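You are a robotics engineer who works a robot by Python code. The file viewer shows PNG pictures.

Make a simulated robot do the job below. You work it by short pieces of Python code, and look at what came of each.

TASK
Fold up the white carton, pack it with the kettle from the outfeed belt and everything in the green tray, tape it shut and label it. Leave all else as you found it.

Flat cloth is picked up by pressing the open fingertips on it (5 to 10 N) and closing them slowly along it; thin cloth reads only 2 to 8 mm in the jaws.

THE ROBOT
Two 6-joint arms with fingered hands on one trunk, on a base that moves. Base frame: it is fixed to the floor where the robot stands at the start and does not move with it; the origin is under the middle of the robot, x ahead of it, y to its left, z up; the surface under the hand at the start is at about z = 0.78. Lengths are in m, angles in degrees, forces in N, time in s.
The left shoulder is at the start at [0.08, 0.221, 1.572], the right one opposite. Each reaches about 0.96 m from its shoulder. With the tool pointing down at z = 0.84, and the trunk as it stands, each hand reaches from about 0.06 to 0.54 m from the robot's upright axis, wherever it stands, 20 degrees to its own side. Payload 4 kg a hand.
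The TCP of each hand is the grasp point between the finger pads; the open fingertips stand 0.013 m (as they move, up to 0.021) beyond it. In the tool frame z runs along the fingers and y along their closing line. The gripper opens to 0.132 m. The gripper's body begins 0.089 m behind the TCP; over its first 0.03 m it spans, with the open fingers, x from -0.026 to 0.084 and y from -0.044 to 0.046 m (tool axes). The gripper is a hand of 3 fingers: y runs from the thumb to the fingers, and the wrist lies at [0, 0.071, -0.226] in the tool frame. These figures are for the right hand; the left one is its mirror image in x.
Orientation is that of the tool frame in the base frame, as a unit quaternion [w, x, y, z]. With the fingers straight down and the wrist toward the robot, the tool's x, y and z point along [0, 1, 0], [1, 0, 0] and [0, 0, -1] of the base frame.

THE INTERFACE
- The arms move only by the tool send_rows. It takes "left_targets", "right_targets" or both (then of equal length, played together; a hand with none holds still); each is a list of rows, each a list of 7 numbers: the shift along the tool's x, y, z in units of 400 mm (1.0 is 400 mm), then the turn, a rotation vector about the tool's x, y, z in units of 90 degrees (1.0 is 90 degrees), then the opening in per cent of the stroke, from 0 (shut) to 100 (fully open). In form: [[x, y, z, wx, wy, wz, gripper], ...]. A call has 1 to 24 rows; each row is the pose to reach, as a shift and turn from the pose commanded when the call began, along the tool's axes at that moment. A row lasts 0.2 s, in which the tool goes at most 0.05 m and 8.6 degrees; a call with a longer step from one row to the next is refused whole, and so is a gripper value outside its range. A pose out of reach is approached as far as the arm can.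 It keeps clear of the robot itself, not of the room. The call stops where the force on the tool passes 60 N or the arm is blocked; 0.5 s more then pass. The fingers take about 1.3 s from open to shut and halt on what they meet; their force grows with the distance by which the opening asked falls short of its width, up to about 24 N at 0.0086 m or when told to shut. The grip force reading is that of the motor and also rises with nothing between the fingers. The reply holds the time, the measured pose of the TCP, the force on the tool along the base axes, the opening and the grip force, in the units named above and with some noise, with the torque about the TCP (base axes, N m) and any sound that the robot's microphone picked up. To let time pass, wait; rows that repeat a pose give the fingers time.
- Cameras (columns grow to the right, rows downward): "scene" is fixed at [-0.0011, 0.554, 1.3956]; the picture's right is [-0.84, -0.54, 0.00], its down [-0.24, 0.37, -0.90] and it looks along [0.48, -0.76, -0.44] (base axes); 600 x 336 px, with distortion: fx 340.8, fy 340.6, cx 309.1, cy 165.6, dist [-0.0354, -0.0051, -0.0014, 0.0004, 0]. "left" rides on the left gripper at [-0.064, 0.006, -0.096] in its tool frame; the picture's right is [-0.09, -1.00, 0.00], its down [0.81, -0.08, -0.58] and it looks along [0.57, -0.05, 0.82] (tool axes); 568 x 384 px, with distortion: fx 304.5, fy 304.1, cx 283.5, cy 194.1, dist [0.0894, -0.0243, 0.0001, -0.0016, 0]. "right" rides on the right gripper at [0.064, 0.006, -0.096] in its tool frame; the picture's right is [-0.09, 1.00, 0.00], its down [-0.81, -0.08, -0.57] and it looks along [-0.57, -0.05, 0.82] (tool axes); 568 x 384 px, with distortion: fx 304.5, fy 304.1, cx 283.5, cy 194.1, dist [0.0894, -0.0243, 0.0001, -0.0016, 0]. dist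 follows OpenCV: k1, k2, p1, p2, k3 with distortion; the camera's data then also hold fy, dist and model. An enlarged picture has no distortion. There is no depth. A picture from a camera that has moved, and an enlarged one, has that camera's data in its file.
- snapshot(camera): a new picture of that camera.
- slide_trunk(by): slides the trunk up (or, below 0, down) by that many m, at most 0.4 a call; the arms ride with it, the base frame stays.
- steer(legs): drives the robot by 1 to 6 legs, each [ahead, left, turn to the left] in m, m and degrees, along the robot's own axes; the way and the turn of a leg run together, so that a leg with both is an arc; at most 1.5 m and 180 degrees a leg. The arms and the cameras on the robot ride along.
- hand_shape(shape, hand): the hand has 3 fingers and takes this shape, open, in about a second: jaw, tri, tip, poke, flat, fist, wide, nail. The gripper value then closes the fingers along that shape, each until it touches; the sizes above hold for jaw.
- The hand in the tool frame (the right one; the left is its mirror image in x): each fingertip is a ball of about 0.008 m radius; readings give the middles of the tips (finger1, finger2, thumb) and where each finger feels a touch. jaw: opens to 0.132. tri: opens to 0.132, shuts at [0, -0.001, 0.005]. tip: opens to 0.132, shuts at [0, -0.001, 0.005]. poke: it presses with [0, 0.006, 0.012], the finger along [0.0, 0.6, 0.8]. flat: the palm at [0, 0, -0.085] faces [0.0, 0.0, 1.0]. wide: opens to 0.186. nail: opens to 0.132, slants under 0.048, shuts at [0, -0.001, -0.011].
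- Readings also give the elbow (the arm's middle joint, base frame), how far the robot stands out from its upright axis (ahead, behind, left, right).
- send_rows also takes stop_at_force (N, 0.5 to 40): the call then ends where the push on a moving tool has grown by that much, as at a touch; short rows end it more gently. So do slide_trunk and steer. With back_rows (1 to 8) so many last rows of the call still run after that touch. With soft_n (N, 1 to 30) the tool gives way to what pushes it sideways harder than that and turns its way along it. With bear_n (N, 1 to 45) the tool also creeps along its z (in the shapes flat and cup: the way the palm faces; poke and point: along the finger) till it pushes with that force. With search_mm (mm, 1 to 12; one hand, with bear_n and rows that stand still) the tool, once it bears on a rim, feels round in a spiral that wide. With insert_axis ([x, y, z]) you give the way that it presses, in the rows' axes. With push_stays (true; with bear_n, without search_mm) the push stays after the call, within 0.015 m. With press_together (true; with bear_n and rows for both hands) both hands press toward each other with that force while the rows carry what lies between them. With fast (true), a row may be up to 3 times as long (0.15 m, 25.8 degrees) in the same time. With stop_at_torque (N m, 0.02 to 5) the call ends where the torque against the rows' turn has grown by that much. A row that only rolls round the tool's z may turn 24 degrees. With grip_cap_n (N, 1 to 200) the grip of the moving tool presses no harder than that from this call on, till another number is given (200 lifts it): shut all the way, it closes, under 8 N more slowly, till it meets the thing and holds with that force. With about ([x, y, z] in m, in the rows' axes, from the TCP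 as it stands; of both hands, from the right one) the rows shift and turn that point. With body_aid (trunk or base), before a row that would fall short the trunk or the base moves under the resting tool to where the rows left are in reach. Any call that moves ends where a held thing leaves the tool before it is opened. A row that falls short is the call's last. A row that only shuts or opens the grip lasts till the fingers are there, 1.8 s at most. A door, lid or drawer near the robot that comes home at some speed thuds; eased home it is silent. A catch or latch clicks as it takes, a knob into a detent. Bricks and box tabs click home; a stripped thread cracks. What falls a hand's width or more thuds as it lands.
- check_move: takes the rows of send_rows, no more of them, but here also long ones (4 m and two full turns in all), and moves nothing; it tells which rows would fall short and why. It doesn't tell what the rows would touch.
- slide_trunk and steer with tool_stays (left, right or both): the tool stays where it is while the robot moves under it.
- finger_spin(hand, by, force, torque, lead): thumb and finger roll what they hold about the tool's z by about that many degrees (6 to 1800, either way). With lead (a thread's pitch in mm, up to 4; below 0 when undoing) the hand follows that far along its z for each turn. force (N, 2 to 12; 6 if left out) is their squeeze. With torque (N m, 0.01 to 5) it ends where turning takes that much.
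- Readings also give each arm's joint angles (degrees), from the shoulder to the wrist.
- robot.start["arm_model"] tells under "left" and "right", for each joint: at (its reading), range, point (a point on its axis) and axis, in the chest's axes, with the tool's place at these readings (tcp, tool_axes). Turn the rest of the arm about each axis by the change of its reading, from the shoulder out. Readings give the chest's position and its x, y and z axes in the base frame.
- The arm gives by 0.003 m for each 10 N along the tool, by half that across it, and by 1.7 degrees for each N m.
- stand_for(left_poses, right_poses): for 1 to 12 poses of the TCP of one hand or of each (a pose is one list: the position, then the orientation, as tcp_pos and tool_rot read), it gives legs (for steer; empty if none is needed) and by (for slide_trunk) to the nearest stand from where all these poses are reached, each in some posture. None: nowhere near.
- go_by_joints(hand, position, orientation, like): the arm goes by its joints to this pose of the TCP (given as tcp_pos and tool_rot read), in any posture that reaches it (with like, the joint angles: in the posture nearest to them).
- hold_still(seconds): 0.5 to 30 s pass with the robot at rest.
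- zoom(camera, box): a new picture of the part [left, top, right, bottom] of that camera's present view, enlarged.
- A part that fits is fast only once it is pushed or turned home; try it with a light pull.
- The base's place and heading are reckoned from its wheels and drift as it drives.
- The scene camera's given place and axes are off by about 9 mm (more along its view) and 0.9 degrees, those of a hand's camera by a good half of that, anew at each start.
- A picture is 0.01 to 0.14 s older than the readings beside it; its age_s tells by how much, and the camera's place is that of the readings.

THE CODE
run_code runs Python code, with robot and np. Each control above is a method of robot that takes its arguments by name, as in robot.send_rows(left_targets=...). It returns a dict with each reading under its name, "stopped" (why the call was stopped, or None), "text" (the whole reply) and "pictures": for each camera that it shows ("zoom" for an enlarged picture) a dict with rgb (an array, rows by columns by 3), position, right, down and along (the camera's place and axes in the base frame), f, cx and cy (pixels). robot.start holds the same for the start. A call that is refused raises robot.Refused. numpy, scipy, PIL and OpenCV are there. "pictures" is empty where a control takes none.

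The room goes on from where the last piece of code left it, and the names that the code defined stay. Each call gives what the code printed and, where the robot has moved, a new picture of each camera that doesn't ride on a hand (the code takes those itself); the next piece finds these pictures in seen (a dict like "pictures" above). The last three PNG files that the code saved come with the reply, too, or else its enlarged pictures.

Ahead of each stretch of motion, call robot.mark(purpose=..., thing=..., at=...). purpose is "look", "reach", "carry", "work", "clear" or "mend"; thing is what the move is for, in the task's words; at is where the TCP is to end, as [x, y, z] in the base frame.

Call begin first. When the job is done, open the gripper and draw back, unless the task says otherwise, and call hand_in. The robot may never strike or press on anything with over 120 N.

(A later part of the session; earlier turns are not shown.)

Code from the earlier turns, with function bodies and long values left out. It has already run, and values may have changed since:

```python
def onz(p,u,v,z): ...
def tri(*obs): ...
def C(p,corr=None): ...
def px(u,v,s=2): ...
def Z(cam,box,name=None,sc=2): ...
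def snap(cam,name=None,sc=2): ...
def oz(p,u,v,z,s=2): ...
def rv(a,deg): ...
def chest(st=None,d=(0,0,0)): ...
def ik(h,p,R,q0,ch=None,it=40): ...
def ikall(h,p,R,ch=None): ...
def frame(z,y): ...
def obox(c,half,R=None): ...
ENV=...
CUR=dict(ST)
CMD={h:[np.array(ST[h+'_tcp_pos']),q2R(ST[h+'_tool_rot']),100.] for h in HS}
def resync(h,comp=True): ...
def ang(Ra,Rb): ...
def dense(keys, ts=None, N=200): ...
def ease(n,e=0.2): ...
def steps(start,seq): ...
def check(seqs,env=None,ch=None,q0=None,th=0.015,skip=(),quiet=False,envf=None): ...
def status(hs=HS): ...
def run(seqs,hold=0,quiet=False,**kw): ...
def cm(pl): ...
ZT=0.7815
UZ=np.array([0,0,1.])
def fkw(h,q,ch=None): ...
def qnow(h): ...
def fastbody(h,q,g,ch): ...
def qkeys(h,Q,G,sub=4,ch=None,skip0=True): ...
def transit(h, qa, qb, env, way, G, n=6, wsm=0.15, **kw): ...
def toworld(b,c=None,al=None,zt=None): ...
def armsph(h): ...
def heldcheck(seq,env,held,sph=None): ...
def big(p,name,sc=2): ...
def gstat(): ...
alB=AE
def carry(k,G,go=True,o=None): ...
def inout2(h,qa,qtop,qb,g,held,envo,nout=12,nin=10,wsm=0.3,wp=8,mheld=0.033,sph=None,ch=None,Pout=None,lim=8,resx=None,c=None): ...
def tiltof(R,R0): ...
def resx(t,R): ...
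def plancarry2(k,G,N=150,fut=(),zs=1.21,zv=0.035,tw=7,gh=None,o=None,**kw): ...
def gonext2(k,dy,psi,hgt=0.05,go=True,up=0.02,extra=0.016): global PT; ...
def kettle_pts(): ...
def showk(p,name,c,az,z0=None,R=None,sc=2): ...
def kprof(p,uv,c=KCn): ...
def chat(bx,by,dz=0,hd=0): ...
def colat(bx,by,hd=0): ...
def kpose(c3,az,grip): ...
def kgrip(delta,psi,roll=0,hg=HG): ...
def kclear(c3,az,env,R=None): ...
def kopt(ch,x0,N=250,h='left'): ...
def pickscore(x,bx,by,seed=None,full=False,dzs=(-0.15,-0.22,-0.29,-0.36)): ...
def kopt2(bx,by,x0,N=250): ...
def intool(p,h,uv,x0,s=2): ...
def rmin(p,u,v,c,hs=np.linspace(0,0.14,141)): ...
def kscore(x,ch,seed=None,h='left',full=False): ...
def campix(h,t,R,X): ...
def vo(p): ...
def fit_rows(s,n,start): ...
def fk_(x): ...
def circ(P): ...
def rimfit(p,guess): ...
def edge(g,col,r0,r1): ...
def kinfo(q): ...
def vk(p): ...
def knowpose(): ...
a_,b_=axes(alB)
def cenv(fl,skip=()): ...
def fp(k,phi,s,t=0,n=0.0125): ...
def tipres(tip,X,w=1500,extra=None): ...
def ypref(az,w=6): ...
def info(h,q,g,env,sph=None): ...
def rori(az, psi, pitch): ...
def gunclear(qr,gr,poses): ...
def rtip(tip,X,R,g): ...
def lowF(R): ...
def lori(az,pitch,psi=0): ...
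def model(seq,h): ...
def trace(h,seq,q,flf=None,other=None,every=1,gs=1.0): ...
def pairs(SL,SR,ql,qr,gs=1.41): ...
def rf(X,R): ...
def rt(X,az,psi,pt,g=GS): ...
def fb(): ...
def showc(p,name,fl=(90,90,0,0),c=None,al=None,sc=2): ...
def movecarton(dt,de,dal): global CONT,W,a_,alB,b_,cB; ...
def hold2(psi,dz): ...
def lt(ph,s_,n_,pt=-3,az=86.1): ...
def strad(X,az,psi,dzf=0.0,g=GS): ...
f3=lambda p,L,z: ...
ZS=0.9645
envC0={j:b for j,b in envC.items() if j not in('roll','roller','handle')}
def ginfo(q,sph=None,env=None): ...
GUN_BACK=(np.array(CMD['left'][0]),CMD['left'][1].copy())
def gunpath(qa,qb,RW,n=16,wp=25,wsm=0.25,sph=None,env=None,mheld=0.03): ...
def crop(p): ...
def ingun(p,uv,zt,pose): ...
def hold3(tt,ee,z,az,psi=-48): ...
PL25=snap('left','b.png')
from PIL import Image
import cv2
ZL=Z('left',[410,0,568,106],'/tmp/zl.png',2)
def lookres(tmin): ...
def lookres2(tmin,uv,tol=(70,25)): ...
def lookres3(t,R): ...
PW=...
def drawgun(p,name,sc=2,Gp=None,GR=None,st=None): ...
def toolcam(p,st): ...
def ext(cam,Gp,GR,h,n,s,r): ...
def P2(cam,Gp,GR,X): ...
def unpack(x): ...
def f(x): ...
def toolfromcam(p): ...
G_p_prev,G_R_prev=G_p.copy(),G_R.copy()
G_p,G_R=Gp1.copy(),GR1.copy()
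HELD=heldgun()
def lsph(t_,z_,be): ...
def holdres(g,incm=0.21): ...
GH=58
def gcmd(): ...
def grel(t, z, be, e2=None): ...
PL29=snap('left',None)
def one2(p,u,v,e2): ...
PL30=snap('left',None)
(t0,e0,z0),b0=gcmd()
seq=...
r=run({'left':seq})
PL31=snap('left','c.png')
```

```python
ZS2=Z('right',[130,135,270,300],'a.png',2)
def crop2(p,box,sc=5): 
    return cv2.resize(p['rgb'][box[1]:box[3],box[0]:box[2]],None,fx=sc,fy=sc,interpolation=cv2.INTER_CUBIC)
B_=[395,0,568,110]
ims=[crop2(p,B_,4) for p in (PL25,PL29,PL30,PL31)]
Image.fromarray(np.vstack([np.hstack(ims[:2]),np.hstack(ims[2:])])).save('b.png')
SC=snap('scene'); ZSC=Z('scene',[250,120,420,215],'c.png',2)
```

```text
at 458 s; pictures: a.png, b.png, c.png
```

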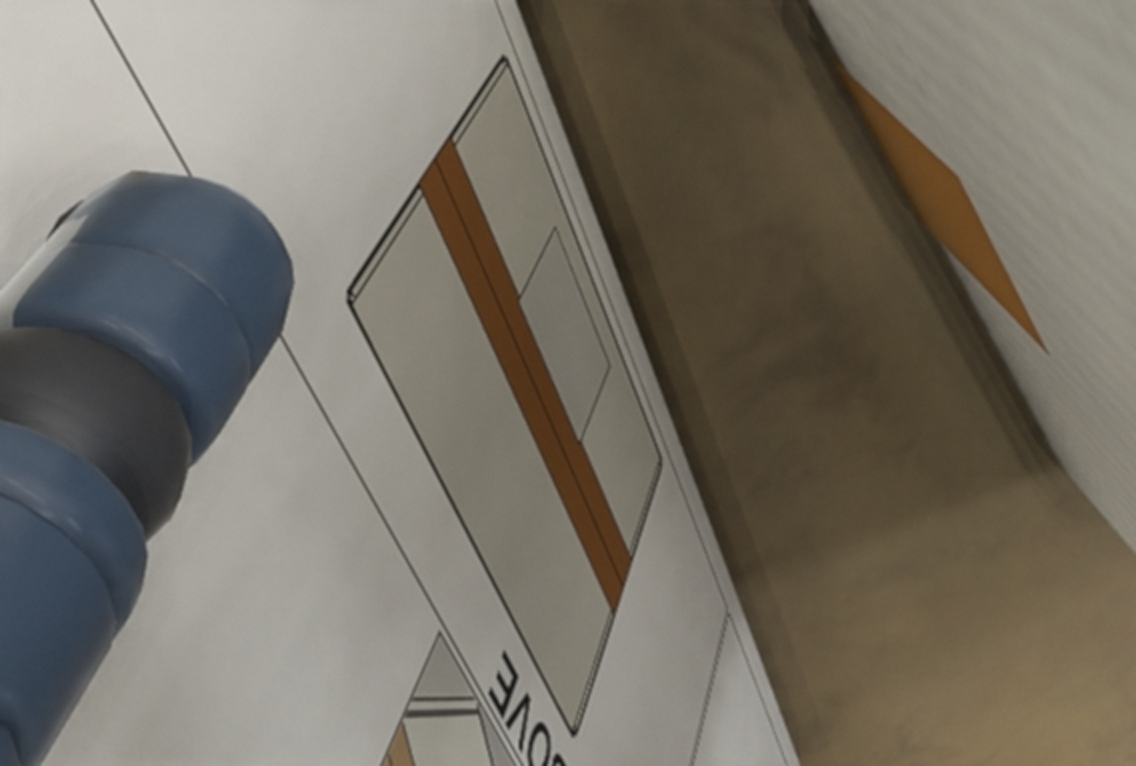

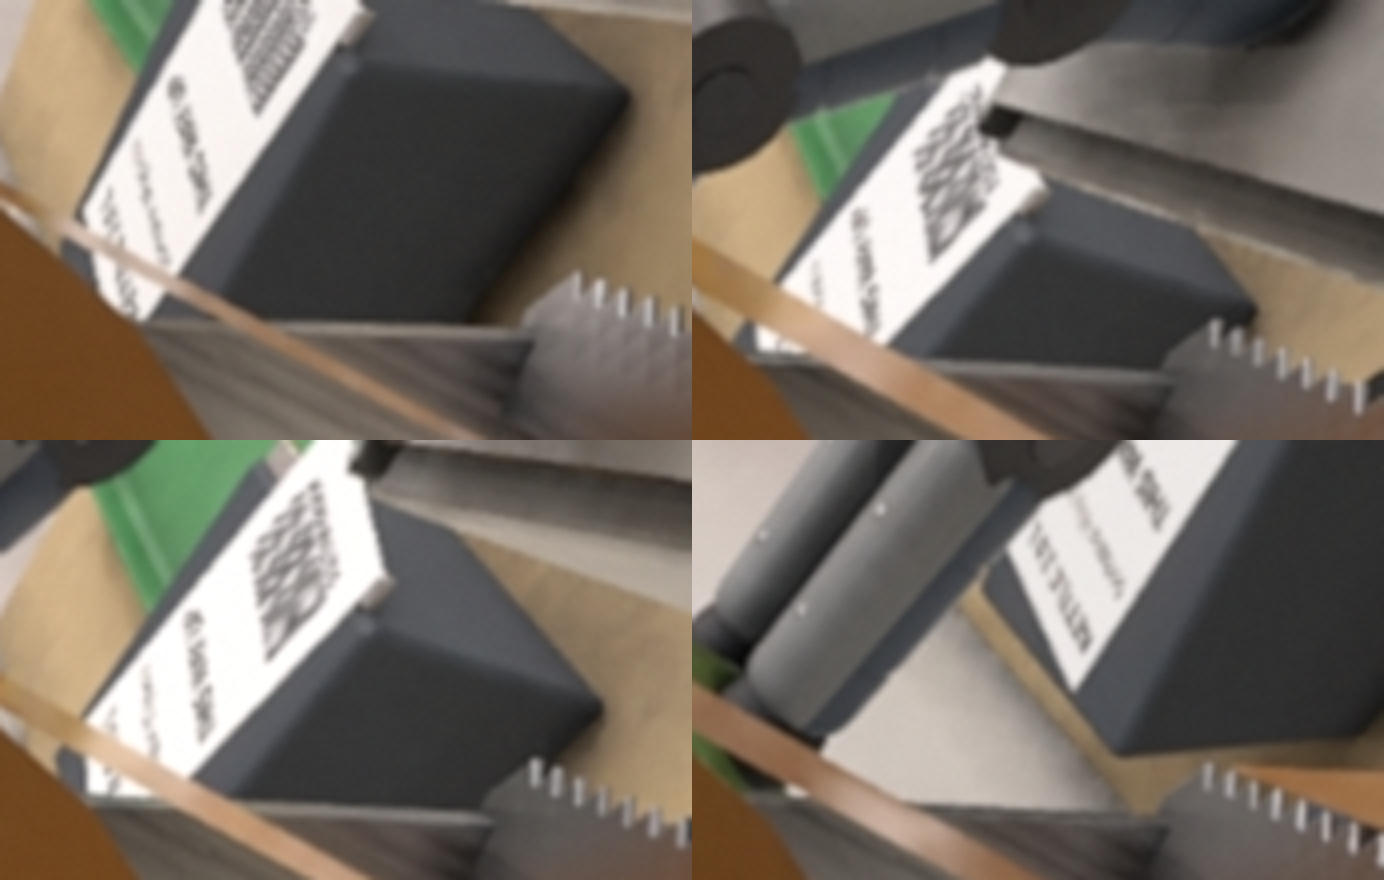

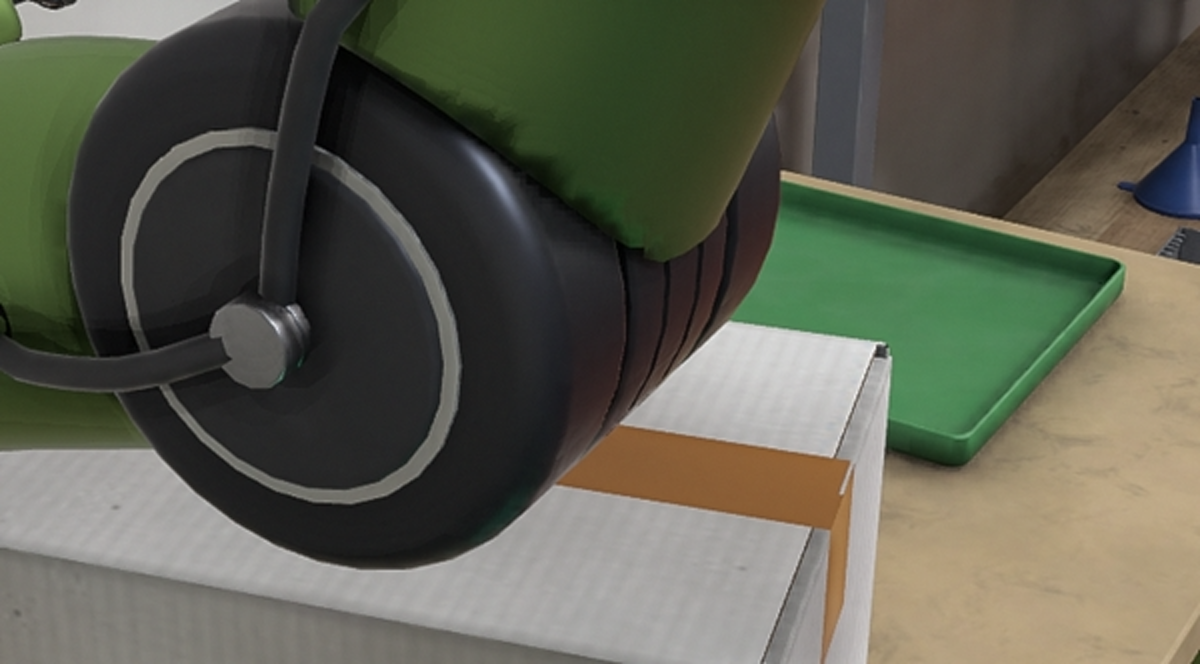

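```python
H=cv2.getPerspectiveTransform(np.float32([(505,57),(350,298),(575,735),(661,462)]),np.float32([(-0.1665,-0.1168),(-0.1665,0.1168),(0.1665,0.1168),(0.1665,-0.1168)]))
print(cv2.perspectiveTransform(np.float32([[(557,228),(520,298),(580,443),(610,366),(452,140),(419,183)]]),H).round(4))
def cp(u,v,k): 
    u-=692*(k%2); v-=440*(k//2); return B_[0]+(u+.5)/4-.5,B_[1]+(v+.5)/4-.5
print('near-left',tri((C(PL25),*cp(368,12,0)),(C(PL29),*cp(1042,180,1)),(C(PL30),*cp(390,577,2))))
print('far-right',tri((C(PL25),*cp(80,213,0)),(C(PL30),*cp(84,718,2)),(C(ZL),*px(358,146))))
print('far-left',tri((C(PL31),*cp(1076,692,3)),(C(ZL),*px(492,411))))
for z in (0.862,0.868):
    print(z,'NL',onz(C(PL30),*cp(390,577,2),z).round(4),onz(C(PL25),*cp(368,12,0),z).round(4),'NR',onz(C(PL29),*cp(992,57,1),z).round(4),'FR',oz(ZL,358,146,z).round(4),'FL',oz(ZL,492,411,z).round(4),onz(C(PL31),*cp(1076,692,3),z).round(4))
    print('   printer NL',onz(C(PL30),*cp(362,625,2),z).round(4),'NR',onz(C(PL30),*cp(262,465,2),z).round(4),'FL',oz(ZL,582,530,z).round(4),'FR',oz(ZL,320,218,z).round(4))
print('foot NL',onz(C(PL30),*cp(603,708,2),ZT).round(4),onz(C(PL25),*cp(630,97,0),ZT).round(4),'NR',onz(C(PL30),*cp(455,535,2),ZT).round(4),ZT)
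```

```text
[[[-0.0549 -0.0991]
  [-0.0573 -0.024 ]
  [ 0.0575 -0.022 ]
  [ 0.0579 -0.0976]
  [-0.1663 -0.0233]
  [-0.1693  0.0238]]]
near-left (array([ 0.65  , -0.3523,  0.8337]), [0.0008, 0.002, 0.0015])
far-right (array([ 0.729 , -0.4081,  0.8627]), [0.001, 0.0002, 0.0008])
far-left (array([ 0.7612, -0.3636,  0.846 ]), [0.0003, 0.0003])
0.862 NL [ 0.6403 -0.3028  0.862 ] [ 0.6394 -0.3021  0.862 ] NR [ 0.6298 -0.372   0.862 ] FR [ 0.7286 -0.4093  0.862 ] FL [ 0.7473 -0.3376  0.862 ] [ 0.7484 -0.3381  0.862 ]
   printer NL [ 0.6508 -0.2992  0.862 ] NR [ 0.6438 -0.4012  0.862 ] FL [ 0.7508 -0.3014  0.862 ] FR [ 0.7442 -0.4162  0.862 ]
0.868 NL [ 0.6383 -0.2929  0.868 ] [ 0.6371 -0.2917  0.868 ] NR [ 0.6277 -0.3603  0.868 ] FR [ 0.724  -0.3976  0.868 ] FL [ 0.7421 -0.3277  0.868 ] [ 0.7435 -0.3286  0.868 ]
   printer NL [ 0.6486 -0.2894  0.868 ] NR [ 0.6418 -0.3886  0.868 ] FL [ 0.7456 -0.2925  0.868 ] FR [ 0.7391 -0.4043  0.868 ]
foot NL [ 0.6534 -0.3084  0.7815] [ 0.6533 -0.3094  0.7815] NR [ 0.647  -0.4197  0.7815] 0.7815
at 458 s; pictures: none, as the robot has not moved
```

```python
def lori(yaw,pit,roll=0):
    z=rv(UZ,yaw)@np.array([np.cos(np.radians(pit)),0,-np.sin(np.radians(pit))]); return frame(z,UZ)@rv([0,0,1],roll)
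ch=chest(CUR); print(ch[0])
envL={k:v for k,v in envC0.items()}
RP=lori(-15,16); pG=np.array([0.632,-0.365,0.858]); pPre=pG-0.075*RP[:,2]+UZ*0.004
qPre=ikall('right',pPre,RP,ch)[0]; print(info('right',qPre,40,envL)); print(info('right',ikall('right',pG,RP,ch)[0],20,envL))
for pit in (15,22,30):
    R=lori(alB,pit); p=toworld([-0.045,-0.061,0.04],zt=ZS); print(pit,[info('right',q,10,envC0) for q in ikall('right',p,R,ch)[:1]])
# gun back
pB,RB=GUN_BACK[:2]; print(pB,RB.round(3)); Rg0=RB@G_R_prev; print('gun frame at pickup',Rg0.round(3))
hub0=np.array([0.419,0.213,0.8095]); az0=np.degrees(np.arctan2(Rg0[1,0],Rg0[0,0])); print(az0)
Rg=frame([0,0,-1],Rg0[:,1]); RBk=Rg@G_R.T; hubT=G_p+G_R@np.array([0.1065,0.063,0])+np.array([0,0.002,0]); pBk=hub0-RBk@hubT; print(pBk,hubT,ang(RBk,RB))
qB=ik('left',pBk,RBk,np.array([7,-9,0,78,37,-44,116.]),ch)[0]; print(ginfo(qB)); qB2=ik('left',pBk+UZ*0.06,RBk,qB,ch)[0]; print(ginfo(qB2))
```

```text
[ 0.0065 -0.0041  1.5709]
[ 0.089 -0.29  -0.081] q [13, -5, 69, -2, -30, 2] az -27 ypitch 74 psi 0 | carton arm 0.033 | tip label 0.047
[ 0.154 -0.323 -0.106] q [14, 11, 45, -2, -22, 2] az -27 ypitch 74 psi 0 | label fing 0.013 | tip label 0.003
15 ['[-0.045 -0.061  0.041] q [-17, -39, 114, -4, -40, 7] az -0 ypitch 75 psi 0 | carton thumb -0.000 | tip carton 0.015']
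22 ['[-0.045 -0.061  0.041] q [-16, -38, 118, -2, -52, 5] az 0 ypitch 68 psi 0 | carton thumb 0.006 | tip carton 0.015']
30 ['[-0.045 -0.061  0.041] q [-16, -36, 121, -1, -65, 4] az 0 ypitch 60 psi 0 | carton thumb 0.014 | tip carton 0.015']
[0.4237 0.2109 0.8152] [[-0.574 -0.819 -0.   ]
 [-0.819  0.574  0.004]
 [-0.004  0.003 -1.   ]]
gun frame at pickup [[-0.985 -0.17  -0.   ]
 [-0.17   0.985  0.   ]
 [-0.    -0.    -1.   ]]
-170.2
[0.4244 0.2131 0.8124] [0.0031 0.0044 0.003 ] 1.6049595070947316
q [7, -8, 78, 36, -44, 119] | table tip 0.018 | gun table 0.000
q [7, -12, 92, 31, -53, 127] | table tip 0.078 | gun table 0.060
at 458 s; pictures: none, as the robot has not moved
```

```python
ql=qnow('left'); qr=qnow('right')
qBa=ik('left',pBk+UZ*0.05,RBk,qB,ch)[0]
RW=[toworld([0.19,0.10,0.06],zt=ZS),np.array([0.55,0.19,0.99]),np.array([0.54,0.20,0.91])]
QL=gunpath(ql,qBa,RW,n=16,wp=40,sph=armsph('right'),mheld=0.04)
for q in QL: t,R=fkw('left',q); print(t.round(3),(t+R@G_p).round(3),ginfo(q))
p0,R0_,g0=CMD['right']; pUp=p0+UZ*0.03; qUp=ik('right',pUp,R0_,qr,ch)[0]
QR,GR_=transit('right',qUp,qPre,envL,[np.array([0.63,-0.23,1.01]),np.array([0.60,-0.32,0.97])],[GH*1.41,45,35,35],n=12,mtip=0.03,mf=0.03,m=0.03,marm=0.035)
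for q,g in zip(QR,GR_): print(fkw('right',q)[0].round(3),info('right',q,g,envL))
```

```text
[ 0.609 -0.005  1.128] [ 0.608 -0.009  1.007] q [0, 13, 80, 49, -75, -88] | carton thumb 0.106 | gun wall 0.101
[0.62  0.021 1.132] [0.599 0.009 1.013] q [2, 12, 82, 49, -77, -75] | carton thumb 0.108 | gun wall 0.076
[0.629 0.049 1.131] [0.591 0.027 1.018] q [5, 10, 85, 49, -80, -63] | carton thumb 0.108 | gun wall 0.061
[0.635 0.08  1.125] [0.584 0.046 1.021] q [7, 8, 87, 48, -82, -51] | carton thumb 0.109 | gun wall 0.057
[0.638 0.113 1.114] [0.578 0.066 1.021] q [9, 7, 90, 47, -84, -39] | carton thumb 0.108 | gun wall 0.067
[0.638 0.149 1.1  ] [0.574 0.087 1.019] q [12, 5, 92, 46, -85, -26] | carton tip 0.110 | gun sheet 0.065
[0.633 0.187 1.084] [0.57  0.11  1.014] q [14, 4, 94, 44, -86, -14] | carton tip 0.117 | gun sheet 0.095
[0.623 0.223 1.066] [0.568 0.133 1.008] q [16, 2, 95, 42, -86, -2] | carton tip 0.130 | gun sheet 0.119
[0.609 0.256 1.047] [0.566 0.153 1.   ] q [18, 1, 97, 40, -85, 11] | carton tip 0.145 | gun sheet 0.130
[0.59  0.282 1.028] [0.564 0.17  0.991] q [19, -1, 98, 38, -84, 23] | column arm 0.144 | gun sheet 0.136
[0.569 0.298 1.008] [0.562 0.18  0.981] q [19, -3, 99, 37, -82, 36] | column arm 0.142 | gun sheet 0.141
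[0.546 0.305 0.986] [0.56  0.187 0.967] q [19, -4, 99, 36, -80, 49] | column arm 0.140 | gun sheet 0.149
[0.521 0.306 0.962] [0.556 0.191 0.948] q [18, -6, 98, 34, -76, 62] | column arm 0.130 | gun table 0.132
[0.495 0.301 0.937] [0.551 0.194 0.927] q [16, -7, 97, 33, -72, 74] | column arm 0.119 | gun table 0.111
[0.472 0.289 0.915] [0.547 0.195 0.907] q [15, -9, 95, 32, -67, 87] | column arm 0.110 | gun table 0.089
[0.454 0.27  0.895] [0.544 0.191 0.89 ] q [13, -10, 94, 31, -62, 100] | table tip 0.096 | gun table 0.068
[0.438 0.244 0.877] [0.541 0.181 0.874] q [10, -11, 92, 31, -57, 113] | table tip 0.081 | gun table 0.061
[0.424 0.213 0.862] [0.536 0.168 0.86 ] q [7, -11, 90, 32, -52, 125] | table tip 0.068 | gun table 0.050
[ 0.628 -0.138  0.973] [ 0.198 -0.101  0.009] q [-9, 37, 44, -4, -68, -165] az 162 ypitch 26 psi 1 | carton fing 0.036 | tip carton 0.022
[ 0.636 -0.157  0.984] [ 0.201 -0.121  0.021] q [-5, 35, 49, -3, -70, -155] az 150 ypitch 26 psi -3 | carton fing 0.044 | tip carton 0.030
[ 0.639 -0.176  0.987] [ 0.201 -0.141  0.024] q [-1, 33, 54, -2, -72, -145] az 138 ypitch 26 psi -7 | carton fing 0.045 | tip carton 0.030
[ 0.643 -0.197  0.987] [ 0.2   -0.161  0.023] q [3, 30, 58, -2, -72, -135] az 126 ypitch 27 psi -10 | carton fing 0.046 | tip carton 0.030
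[ 0.646 -0.217  0.985] [ 0.199 -0.182  0.021] q [6, 26, 63, -1, -71, -124] az 115 ypitch 28 psi -14 | carton fing 0.053 | tip carton 0.038
[ 0.649 -0.238  0.98 ] [ 0.197 -0.203  0.016] q [10, 23, 66, 0, -70, -113] az 103 ypitch 30 psi -18 | carton fing 0.063 | tip carton 0.052
[ 0.648 -0.26   0.971] [ 0.192 -0.224  0.008] q [12, 19, 69, 0, -67, -102] az 92 ypitch 33 psi -21 | carton fing 0.075 | tip carton 0.068
[ 0.645 -0.28   0.96 ] [ 0.184 -0.243 -0.004] q [15, 15, 71, 0, -64, -89] az 80 ypitch 37 psi -23 | label thumb 0.070 | tip label 0.062
[ 0.64  -0.298  0.948] [ 0.176 -0.259 -0.016] q [16, 11, 73, 0, -59, -76] az 69 ypitch 42 psi -24 | label thumb 0.055 | tip label 0.049
[ 0.634 -0.312  0.937] [ 0.167 -0.272 -0.026] q [17, 7, 74, 0, -54, -62] az 58 ypitch 48 psi -23 | label thumb 0.042 | tip label 0.038
[ 0.628 -0.325  0.932] [ 0.158 -0.283 -0.031] q [17, 4, 74, 0, -48, -47] az 47 ypitch 55 psi -21 | label thumb 0.032 | tip label 0.030
[ 0.624 -0.338  0.934] [ 0.152 -0.296 -0.029] q [16, 1, 74, 0, -41, -30] az 35 ypitch 64 psi -17 | label thumb 0.031 | tip label 0.030
[ 0.579 -0.34   0.892] [ 0.107 -0.288 -0.072] q [15, -3, 71, -1, -37, -14] az 7 ypitch 69 psi -8 | label thumb 0.045 | tip label 0.030
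[ 0.562 -0.346  0.883] [ 0.089 -0.29  -0.081] q [13, -5, 69, -2, -30, 2] az -27 ypitch 74 psi 0 | carton arm 0.033 | tip label 0.045
at 458 s; pictures: none, as the robot has not moved
```

```python
envL2=dict(envL); envL2['label']=obox([0.69,-0.365,0.865],[0.078,0.07,0.02],np.eye(3))
QR,GR_=transit('right',qUp,qPre,envL2,[np.array([0.61,-0.22,1.01]),np.array([0.565,-0.305,0.965])],[GH*1.41,45,35,35],n=12,mtip=0.03,mf=0.03,m=0.03,marm=0.035)
for q,g in zip(QR,GR_): print(fkw('right',q)[0].round(3),info('right',q,g,envL))
for q in QL:
    t,R,A,r,n=fastbody('left',q,80,ch); X=t+HELD[0]@R.T; i=(A[:,1]+r).argmax(); print('handle end',X[-1].round(3),'leftmost of arm',A[i].round(3),n[i])
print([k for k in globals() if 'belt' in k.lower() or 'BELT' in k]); print(ENV.keys())
big(SC,'a.png')
```

```text
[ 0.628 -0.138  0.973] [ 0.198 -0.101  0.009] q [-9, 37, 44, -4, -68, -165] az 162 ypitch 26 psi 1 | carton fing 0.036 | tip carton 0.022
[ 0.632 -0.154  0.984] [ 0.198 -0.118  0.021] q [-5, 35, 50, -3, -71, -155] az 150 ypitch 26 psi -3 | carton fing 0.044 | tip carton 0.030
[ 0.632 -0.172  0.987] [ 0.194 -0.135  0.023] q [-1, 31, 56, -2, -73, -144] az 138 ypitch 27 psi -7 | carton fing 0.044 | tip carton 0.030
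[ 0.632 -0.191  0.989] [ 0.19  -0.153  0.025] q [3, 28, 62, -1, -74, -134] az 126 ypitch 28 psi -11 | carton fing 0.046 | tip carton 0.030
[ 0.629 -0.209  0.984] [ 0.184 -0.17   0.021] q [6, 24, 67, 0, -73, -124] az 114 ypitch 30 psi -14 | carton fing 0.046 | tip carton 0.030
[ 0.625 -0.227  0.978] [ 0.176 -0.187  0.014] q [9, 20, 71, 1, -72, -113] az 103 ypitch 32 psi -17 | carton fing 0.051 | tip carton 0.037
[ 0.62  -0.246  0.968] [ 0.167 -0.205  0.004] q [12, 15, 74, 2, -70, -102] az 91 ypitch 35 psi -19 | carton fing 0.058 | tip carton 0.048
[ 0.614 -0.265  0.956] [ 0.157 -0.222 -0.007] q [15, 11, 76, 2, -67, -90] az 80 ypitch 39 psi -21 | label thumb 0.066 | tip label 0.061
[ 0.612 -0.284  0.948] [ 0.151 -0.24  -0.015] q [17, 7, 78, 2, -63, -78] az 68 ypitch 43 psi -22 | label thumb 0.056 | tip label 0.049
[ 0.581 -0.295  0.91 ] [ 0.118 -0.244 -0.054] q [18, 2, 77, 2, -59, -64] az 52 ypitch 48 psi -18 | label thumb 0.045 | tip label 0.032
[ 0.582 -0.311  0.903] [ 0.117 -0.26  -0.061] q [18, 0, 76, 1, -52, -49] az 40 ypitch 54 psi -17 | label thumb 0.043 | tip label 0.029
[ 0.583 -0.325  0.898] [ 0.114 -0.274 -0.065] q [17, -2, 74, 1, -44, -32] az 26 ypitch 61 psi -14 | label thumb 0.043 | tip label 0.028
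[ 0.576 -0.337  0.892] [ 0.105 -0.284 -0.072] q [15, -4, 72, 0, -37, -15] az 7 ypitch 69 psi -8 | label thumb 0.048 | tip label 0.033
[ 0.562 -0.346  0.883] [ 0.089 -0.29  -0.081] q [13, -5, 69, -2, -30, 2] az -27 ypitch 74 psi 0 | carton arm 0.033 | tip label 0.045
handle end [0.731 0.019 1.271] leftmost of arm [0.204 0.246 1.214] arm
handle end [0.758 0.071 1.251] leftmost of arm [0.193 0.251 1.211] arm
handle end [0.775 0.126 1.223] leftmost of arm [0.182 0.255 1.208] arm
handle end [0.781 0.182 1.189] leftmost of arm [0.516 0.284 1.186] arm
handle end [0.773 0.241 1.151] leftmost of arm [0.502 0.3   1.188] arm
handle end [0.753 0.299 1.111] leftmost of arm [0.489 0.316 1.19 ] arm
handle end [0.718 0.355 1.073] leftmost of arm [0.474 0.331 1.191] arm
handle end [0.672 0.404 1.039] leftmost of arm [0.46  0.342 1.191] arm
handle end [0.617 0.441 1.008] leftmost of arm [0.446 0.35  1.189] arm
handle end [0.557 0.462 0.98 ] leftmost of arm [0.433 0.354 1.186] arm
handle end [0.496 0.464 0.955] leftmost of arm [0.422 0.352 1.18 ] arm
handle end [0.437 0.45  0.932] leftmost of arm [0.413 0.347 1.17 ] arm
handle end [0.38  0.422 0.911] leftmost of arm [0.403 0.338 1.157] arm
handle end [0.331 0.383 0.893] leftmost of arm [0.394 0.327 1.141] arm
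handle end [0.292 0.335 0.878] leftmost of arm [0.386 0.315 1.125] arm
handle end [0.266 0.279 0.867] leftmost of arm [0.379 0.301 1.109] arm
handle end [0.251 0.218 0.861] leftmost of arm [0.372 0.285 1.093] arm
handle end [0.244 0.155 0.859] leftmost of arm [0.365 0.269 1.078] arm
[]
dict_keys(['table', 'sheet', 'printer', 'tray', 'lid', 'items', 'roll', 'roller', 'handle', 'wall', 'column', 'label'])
at 458 s; pictures: a.png
```

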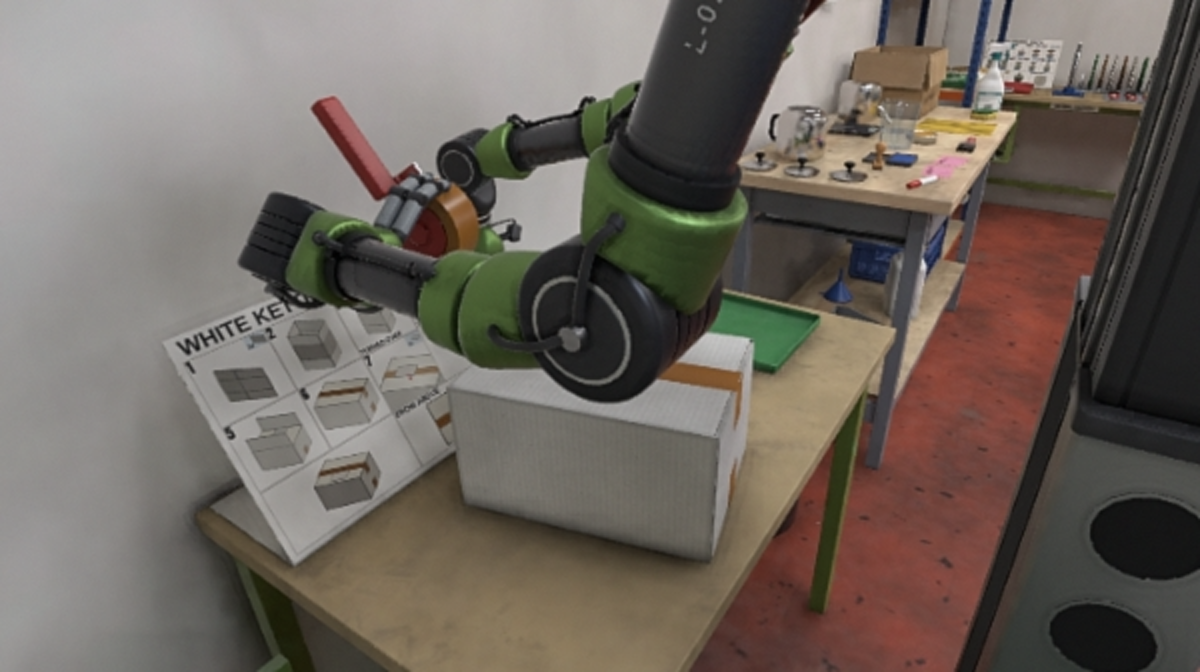

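```python
ZB=Z('scene',[60,250,220,336],'a.png',1)
for z in (0.70,0.75,0.8): print(z,oz(SC,280,657,z).round(3),oz(PW,1000,305,z).round(3),oz(PW,600,455,z).round(3),oz(PW,1136,235,z).round(3))
ims=[]
for k in ['PL','PL0','PL1','PL2','PL3','PL4','PL5','PL5b','PL6','PL7','PL8','PL9']:
    p=globals()[k]; p=p if isinstance(p,dict) and 'rgb' in p else None
    ims.append(cv2.resize(p['rgb'],(426,288)) if p else np.zeros((288,426,3),np.uint8))
Image.fromarray(np.vstack([np.hstack(ims[i:i+3]) for i in (0,3,6,9)])).save('b.png')
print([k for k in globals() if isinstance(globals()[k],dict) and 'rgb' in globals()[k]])
```

```text
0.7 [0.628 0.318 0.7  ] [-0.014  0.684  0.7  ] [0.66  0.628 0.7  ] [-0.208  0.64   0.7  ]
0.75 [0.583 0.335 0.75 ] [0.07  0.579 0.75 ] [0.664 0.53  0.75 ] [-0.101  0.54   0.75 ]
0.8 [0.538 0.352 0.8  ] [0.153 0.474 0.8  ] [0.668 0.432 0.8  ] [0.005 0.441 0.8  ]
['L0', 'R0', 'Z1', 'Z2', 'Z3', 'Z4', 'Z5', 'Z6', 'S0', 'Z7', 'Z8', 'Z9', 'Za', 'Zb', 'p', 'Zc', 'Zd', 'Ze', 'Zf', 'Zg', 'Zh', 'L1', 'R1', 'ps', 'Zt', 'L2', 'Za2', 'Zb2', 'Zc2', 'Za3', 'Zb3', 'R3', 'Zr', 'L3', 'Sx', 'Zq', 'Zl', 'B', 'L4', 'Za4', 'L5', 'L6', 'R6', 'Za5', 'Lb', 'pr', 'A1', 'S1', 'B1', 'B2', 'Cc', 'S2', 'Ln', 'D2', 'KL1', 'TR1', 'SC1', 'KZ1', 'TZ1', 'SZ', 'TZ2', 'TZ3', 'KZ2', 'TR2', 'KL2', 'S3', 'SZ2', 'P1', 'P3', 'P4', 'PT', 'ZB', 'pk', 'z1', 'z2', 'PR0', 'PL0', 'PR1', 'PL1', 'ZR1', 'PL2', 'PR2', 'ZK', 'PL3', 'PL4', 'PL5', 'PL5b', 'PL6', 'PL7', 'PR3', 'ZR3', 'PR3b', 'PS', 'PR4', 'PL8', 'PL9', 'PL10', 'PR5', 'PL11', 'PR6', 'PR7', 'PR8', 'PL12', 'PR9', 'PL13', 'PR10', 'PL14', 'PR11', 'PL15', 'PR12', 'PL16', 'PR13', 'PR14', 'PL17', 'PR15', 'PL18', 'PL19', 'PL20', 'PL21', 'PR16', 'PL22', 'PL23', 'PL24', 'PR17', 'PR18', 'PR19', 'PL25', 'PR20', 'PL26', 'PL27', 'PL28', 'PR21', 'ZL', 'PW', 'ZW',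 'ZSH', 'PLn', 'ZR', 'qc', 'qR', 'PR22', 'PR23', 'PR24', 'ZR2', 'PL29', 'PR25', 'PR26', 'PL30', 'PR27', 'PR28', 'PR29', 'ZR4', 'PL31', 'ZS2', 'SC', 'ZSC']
at 458 s; pictures: a.png, b.png
```

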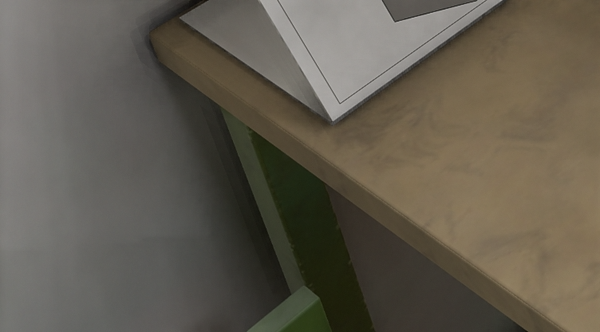

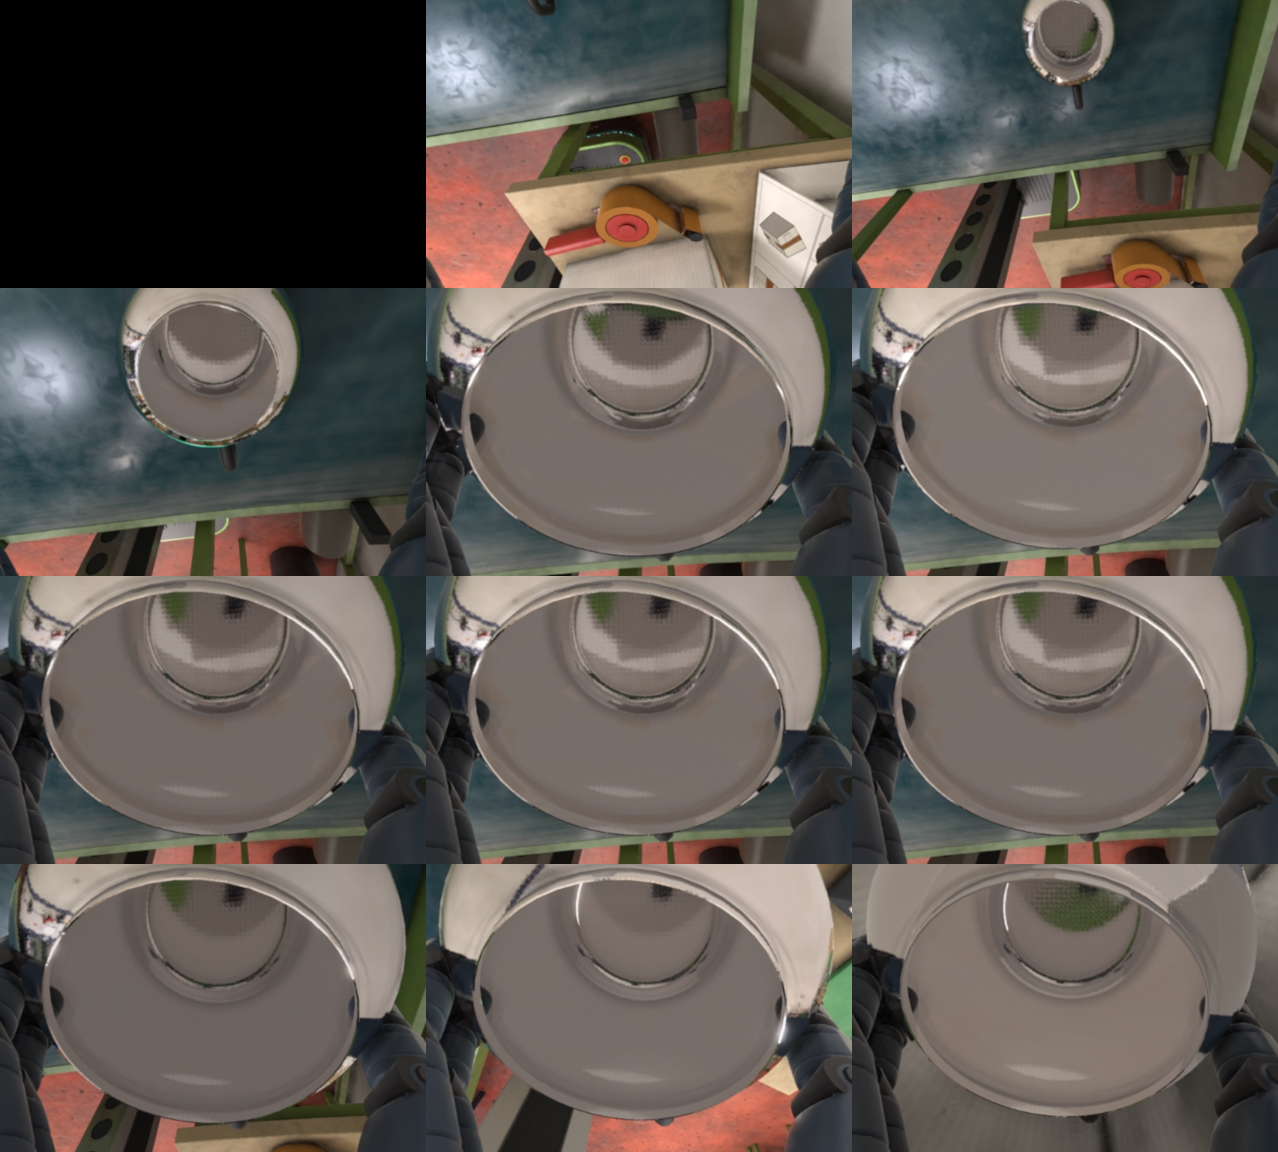

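```python
envB=dict(envC0); envB['belt']=obox([-0.23,0.64,0.77],[0.77,0.26,0.10],np.eye(3))
RW=[toworld([0.18,0.10,0.06],zt=ZS),np.array([0.55,0.18,1.0]),np.array([0.54,0.19,0.93])]
QL=gunpath(ql,qBa,RW,n=16,wp=40,sph=armsph('right'),mheld=0.045,env=envB)
for q in QL[::2]+[QL[-1]]: t,R=fkw('left',q); print(t.round(3),(t+R@G_p).round(3),ginfo(q,env=envB))
def rows_n(h,Q,G,v=0.036,w=7.8,n=None,e=0.12):
    K=qkeys(h,Q,list(G) if hasattr(G,'__len__') else G,8,skip0=False)
    c=np.array([max(np.linalg.norm(b[0]-a[0])/v,ang(a[1],b[1])/w) for a,b in zip(K[:-1],K[1:])]); s=np.r_[0,np.cumsum(c+1e-9)]
    m=n or int(np.ceil(s[-1]/(1-e))); f=dense(K,s); return [f(u) for u in ease(m,e)]
sL=rows_n('left',QL,60); n=len(sL)
p0,R0_,g0=CMD['right']
sR=[(p0+UZ*0.010,R0_,GH)]+rows_n('right',[ik('right',p0+UZ*0.010,R0_,qr,ch)[0]]+QR,np.r_[GH,np.array(GR_)/1.41],n=n-1)
print(n,steps(CMD['left'],sL),steps(CMD['right'],sR))
check({'left':[(p,R,80) for p,R,g in sL],'right':model(sR,'right')},env=envB,th=0.035); heldcheck(sL,envB,HELD); print(cm({'left':sL,'right':sR}))
print([round(g) for p,R,g in sR])
```

```text
[ 0.609 -0.005  1.128] [ 0.608 -0.009  1.007] q [0, 13, 80, 49, -75, -88] | carton thumb 0.106 | gun wall 0.101
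[0.628 0.044 1.132] [0.586 0.023 1.02 ] q [4, 11, 85, 48, -82, -61] | carton thumb 0.109 | gun wall 0.057
[0.637 0.105 1.112] [0.57  0.06  1.022] q [8, 8, 90, 45, -87, -35] | carton thumb 0.104 | gun wall 0.063
[0.634 0.179 1.081] [0.564 0.104 1.017] q [12, 6, 94, 41, -90, -9] | carton tip 0.111 | gun sheet 0.088
[0.609 0.25  1.048] [0.562 0.147 1.005] q [16, 3, 97, 37, -91, 18] | carton tip 0.140 | gun sheet 0.127
[0.568 0.291 1.014] [0.56  0.173 0.988] q [17, 0, 99, 34, -89, 45] | column arm 0.146 | gun belt 0.083
[0.515 0.297 0.972] [0.552 0.183 0.955] q [15, -3, 99, 31, -84, 72] | belt tip 0.101 | gun belt 0.053
[0.469 0.277 0.927] [0.545 0.185 0.914] q [13, -6, 96, 29, -73, 96] | belt tip 0.068 | gun belt 0.056
[0.437 0.237 0.882] [0.54  0.175 0.876] q [9, -10, 92, 31, -59, 116] | table tip 0.085 | gun table 0.066
[0.424 0.213 0.862] [0.536 0.168 0.86 ] q [7, -11, 90, 32, -52, 125] | table tip 0.068 | gun table 0.050
33 (np.float64(0.024375989935058545), np.float64(7.473418675749005)) (np.float64(0.02618461912961301), np.float64(6.678335085505621))
left 33 rows; margin (np.float64(23.9), 'J6', 15) ikerr 0.0002 dq 8 end [7, -11, 90, 32, -52, 125] {}
right 33 rows; margin (np.float64(7.4), 'J7', 1) ikerr 0.0001 dq 8 end [13, -5, 69, -1, -30, 2] {'sheet': (0.03, 'tip', 0), 'carton': (0.002, 'tip', 0), 'label': (0.028, 'tip', 25)}
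held {'table': (0.05, 32), 'sheet': (0.053, 9), 'printer': (0.306, 0), 'tray': (0.481, 0), 'wall': (0.054, 5), 'column': (0.307, 32), 'label': (0.311, 0), 'carton': (0.043, 0), 'belt': (0.045, 25)}
True
[58, 58, 58, 55, 53, 50, 47, 44, 41, 38, 35, 33, 32, 31, 30, 29, 28, 28, 27, 26, 25, 25, 25, 25, 25, 25, 25, 25, 25, 25, 25, 25, 25]
at 458 s; pictures: scene
```

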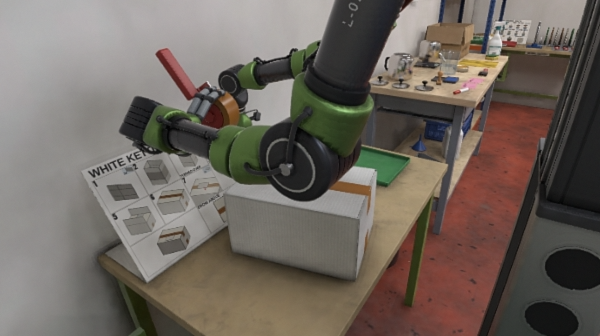

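```python
resync('right')
robot.mark(purpose='carry',thing='tape gun',at=[round(float(x),3) for x in pBk])
CUR.pop('heard',None); r=run({'left':sL,'right':sR},quiet=True); print(r['stopped'],CUR.get('heard')); status()
PR30=snap('right','a.png'); PL32=snap('left','b.png')
```

```text
None None
l tcp [0.4223 0.213  0.8618] err [-2.1 -0.1 -0.7] 0.5 deg F [0.0, -0.1, -4.9] T [0.02, -0.11, 0.01] w 0.0982 gf 23.2 q [7, -12, 90, 32, -52, 125]
r tcp [ 0.5632 -0.3481  0.8813] err [ 0.8 -1.8 -1.4] 1.0 deg F [0.0, -0.5, -0.7] T [0.01, 0.0, -0.01] w 0.0461 gf 0.1 q [13, -5, 68, -2, -28, 3]
at 466 s; pictures: scene, a.png, b.png
```

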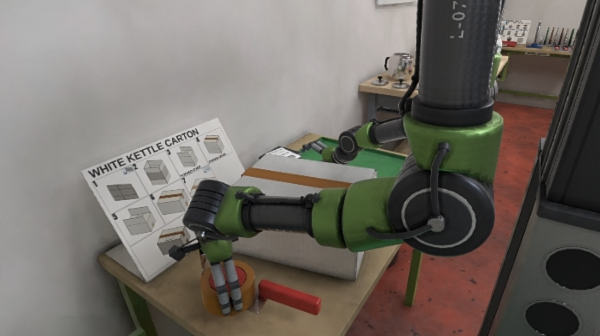

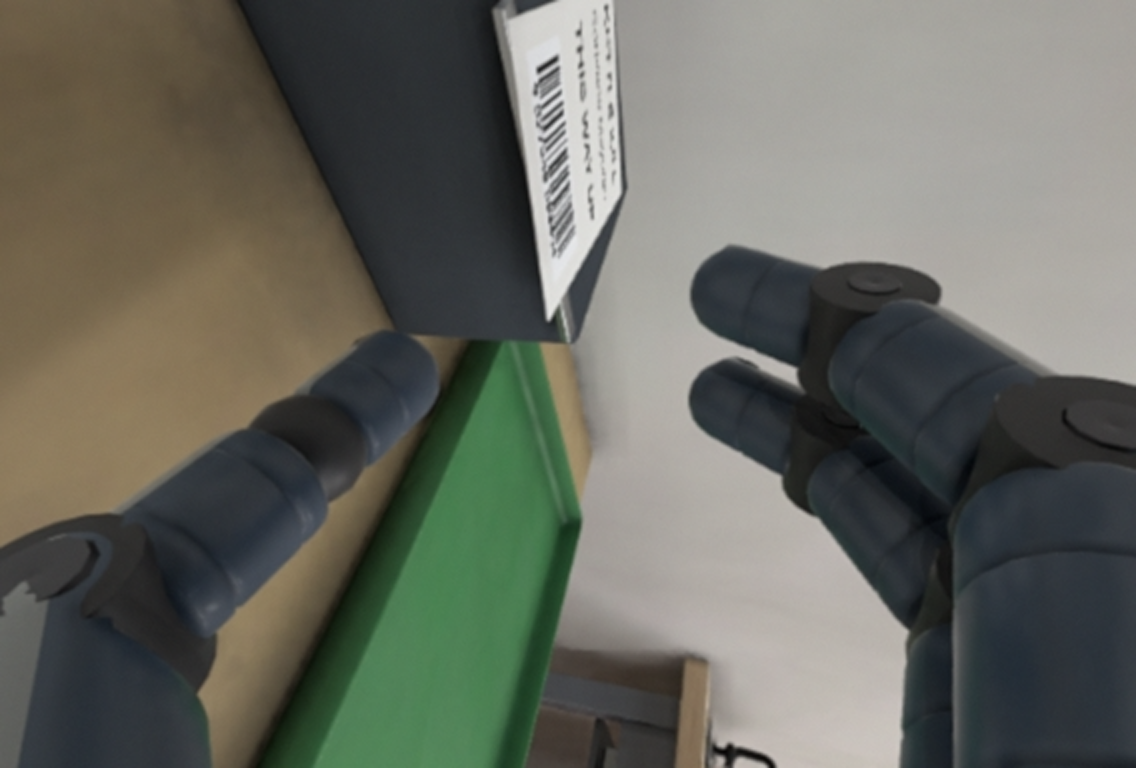

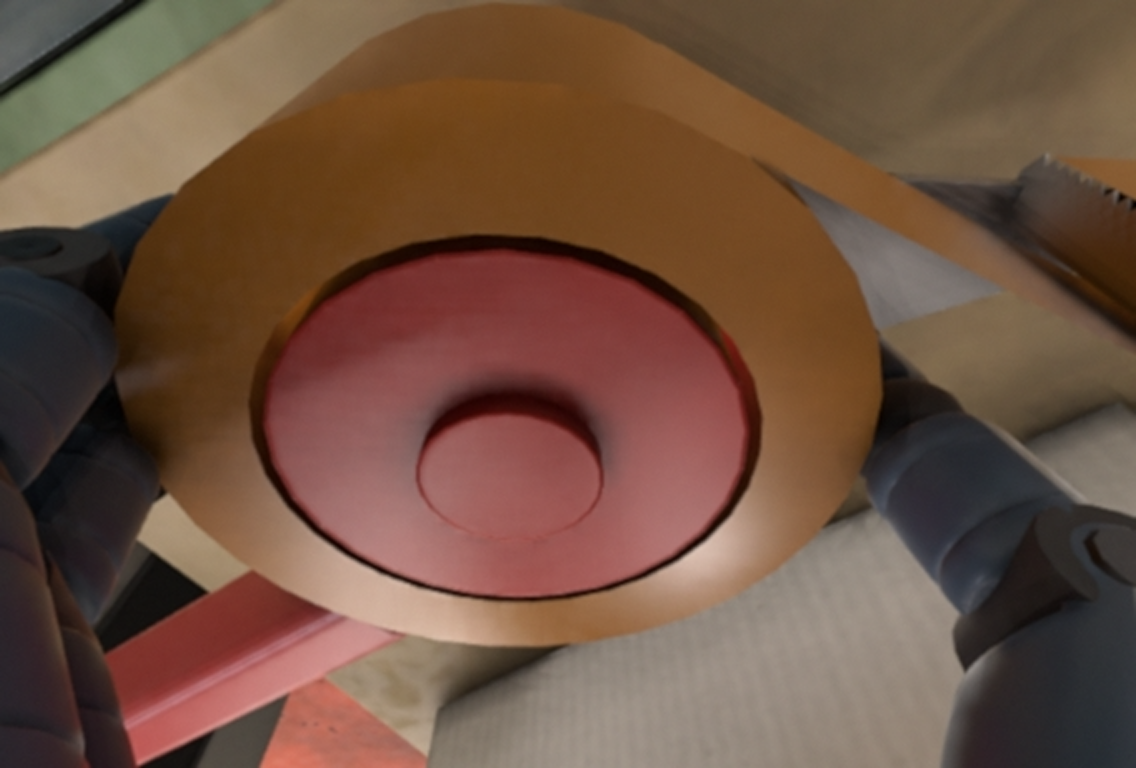

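```python
p,R,g=CMD['left']
r=run({'left':[(pBk+UZ*0.036,RBk,60),(pBk+UZ*0.022,RBk,60)]},quiet=True); print(CUR['left_force'])
r=run({'left':[(pBk+UZ*z,RBk,60) for z in (0.015,0.010,0.005,0.001,-0.003,-0.006)]},stop_at_force=6)
PL33=snap('left','b.png')
ZLb=Z('right',[200,0,350,180],'a.png',2); ZLc=Z('right',[250,120,320,180],'c.png',2)
```

```text
[0.5, 0.7, -3.1]
  >> left_touch: [[-0.0101, 0.058, 0.0041], [0.0107, 0.0595, 0.0046], [0.0001, -0.0456, 0.0052]]
  >> stops so far: 1, the hardest at 62 N
  >> stopped in row 6 (left hand): the force on the tool changed by as much as was asked; the commanded pose now lies on the row's line, as far along as the tool got
STOPPED: stopped in row 6 (left hand): the force on the tool changed by as much as was asked; the commanded pose now lies on the row's line, as far along as the tool got
t 468.9
l tcp [0.4225 0.2115 0.8142] err [0. 0. 0.] 0.0 deg F [0.4, 0.0, -1.9] T [-0.12, -0.15, -0.01] w 0.0984 gf 24.0 q [8, -9, 79, 36, -45, 118]
at 469 s; pictures: scene, b.png, a.png, c.png
```

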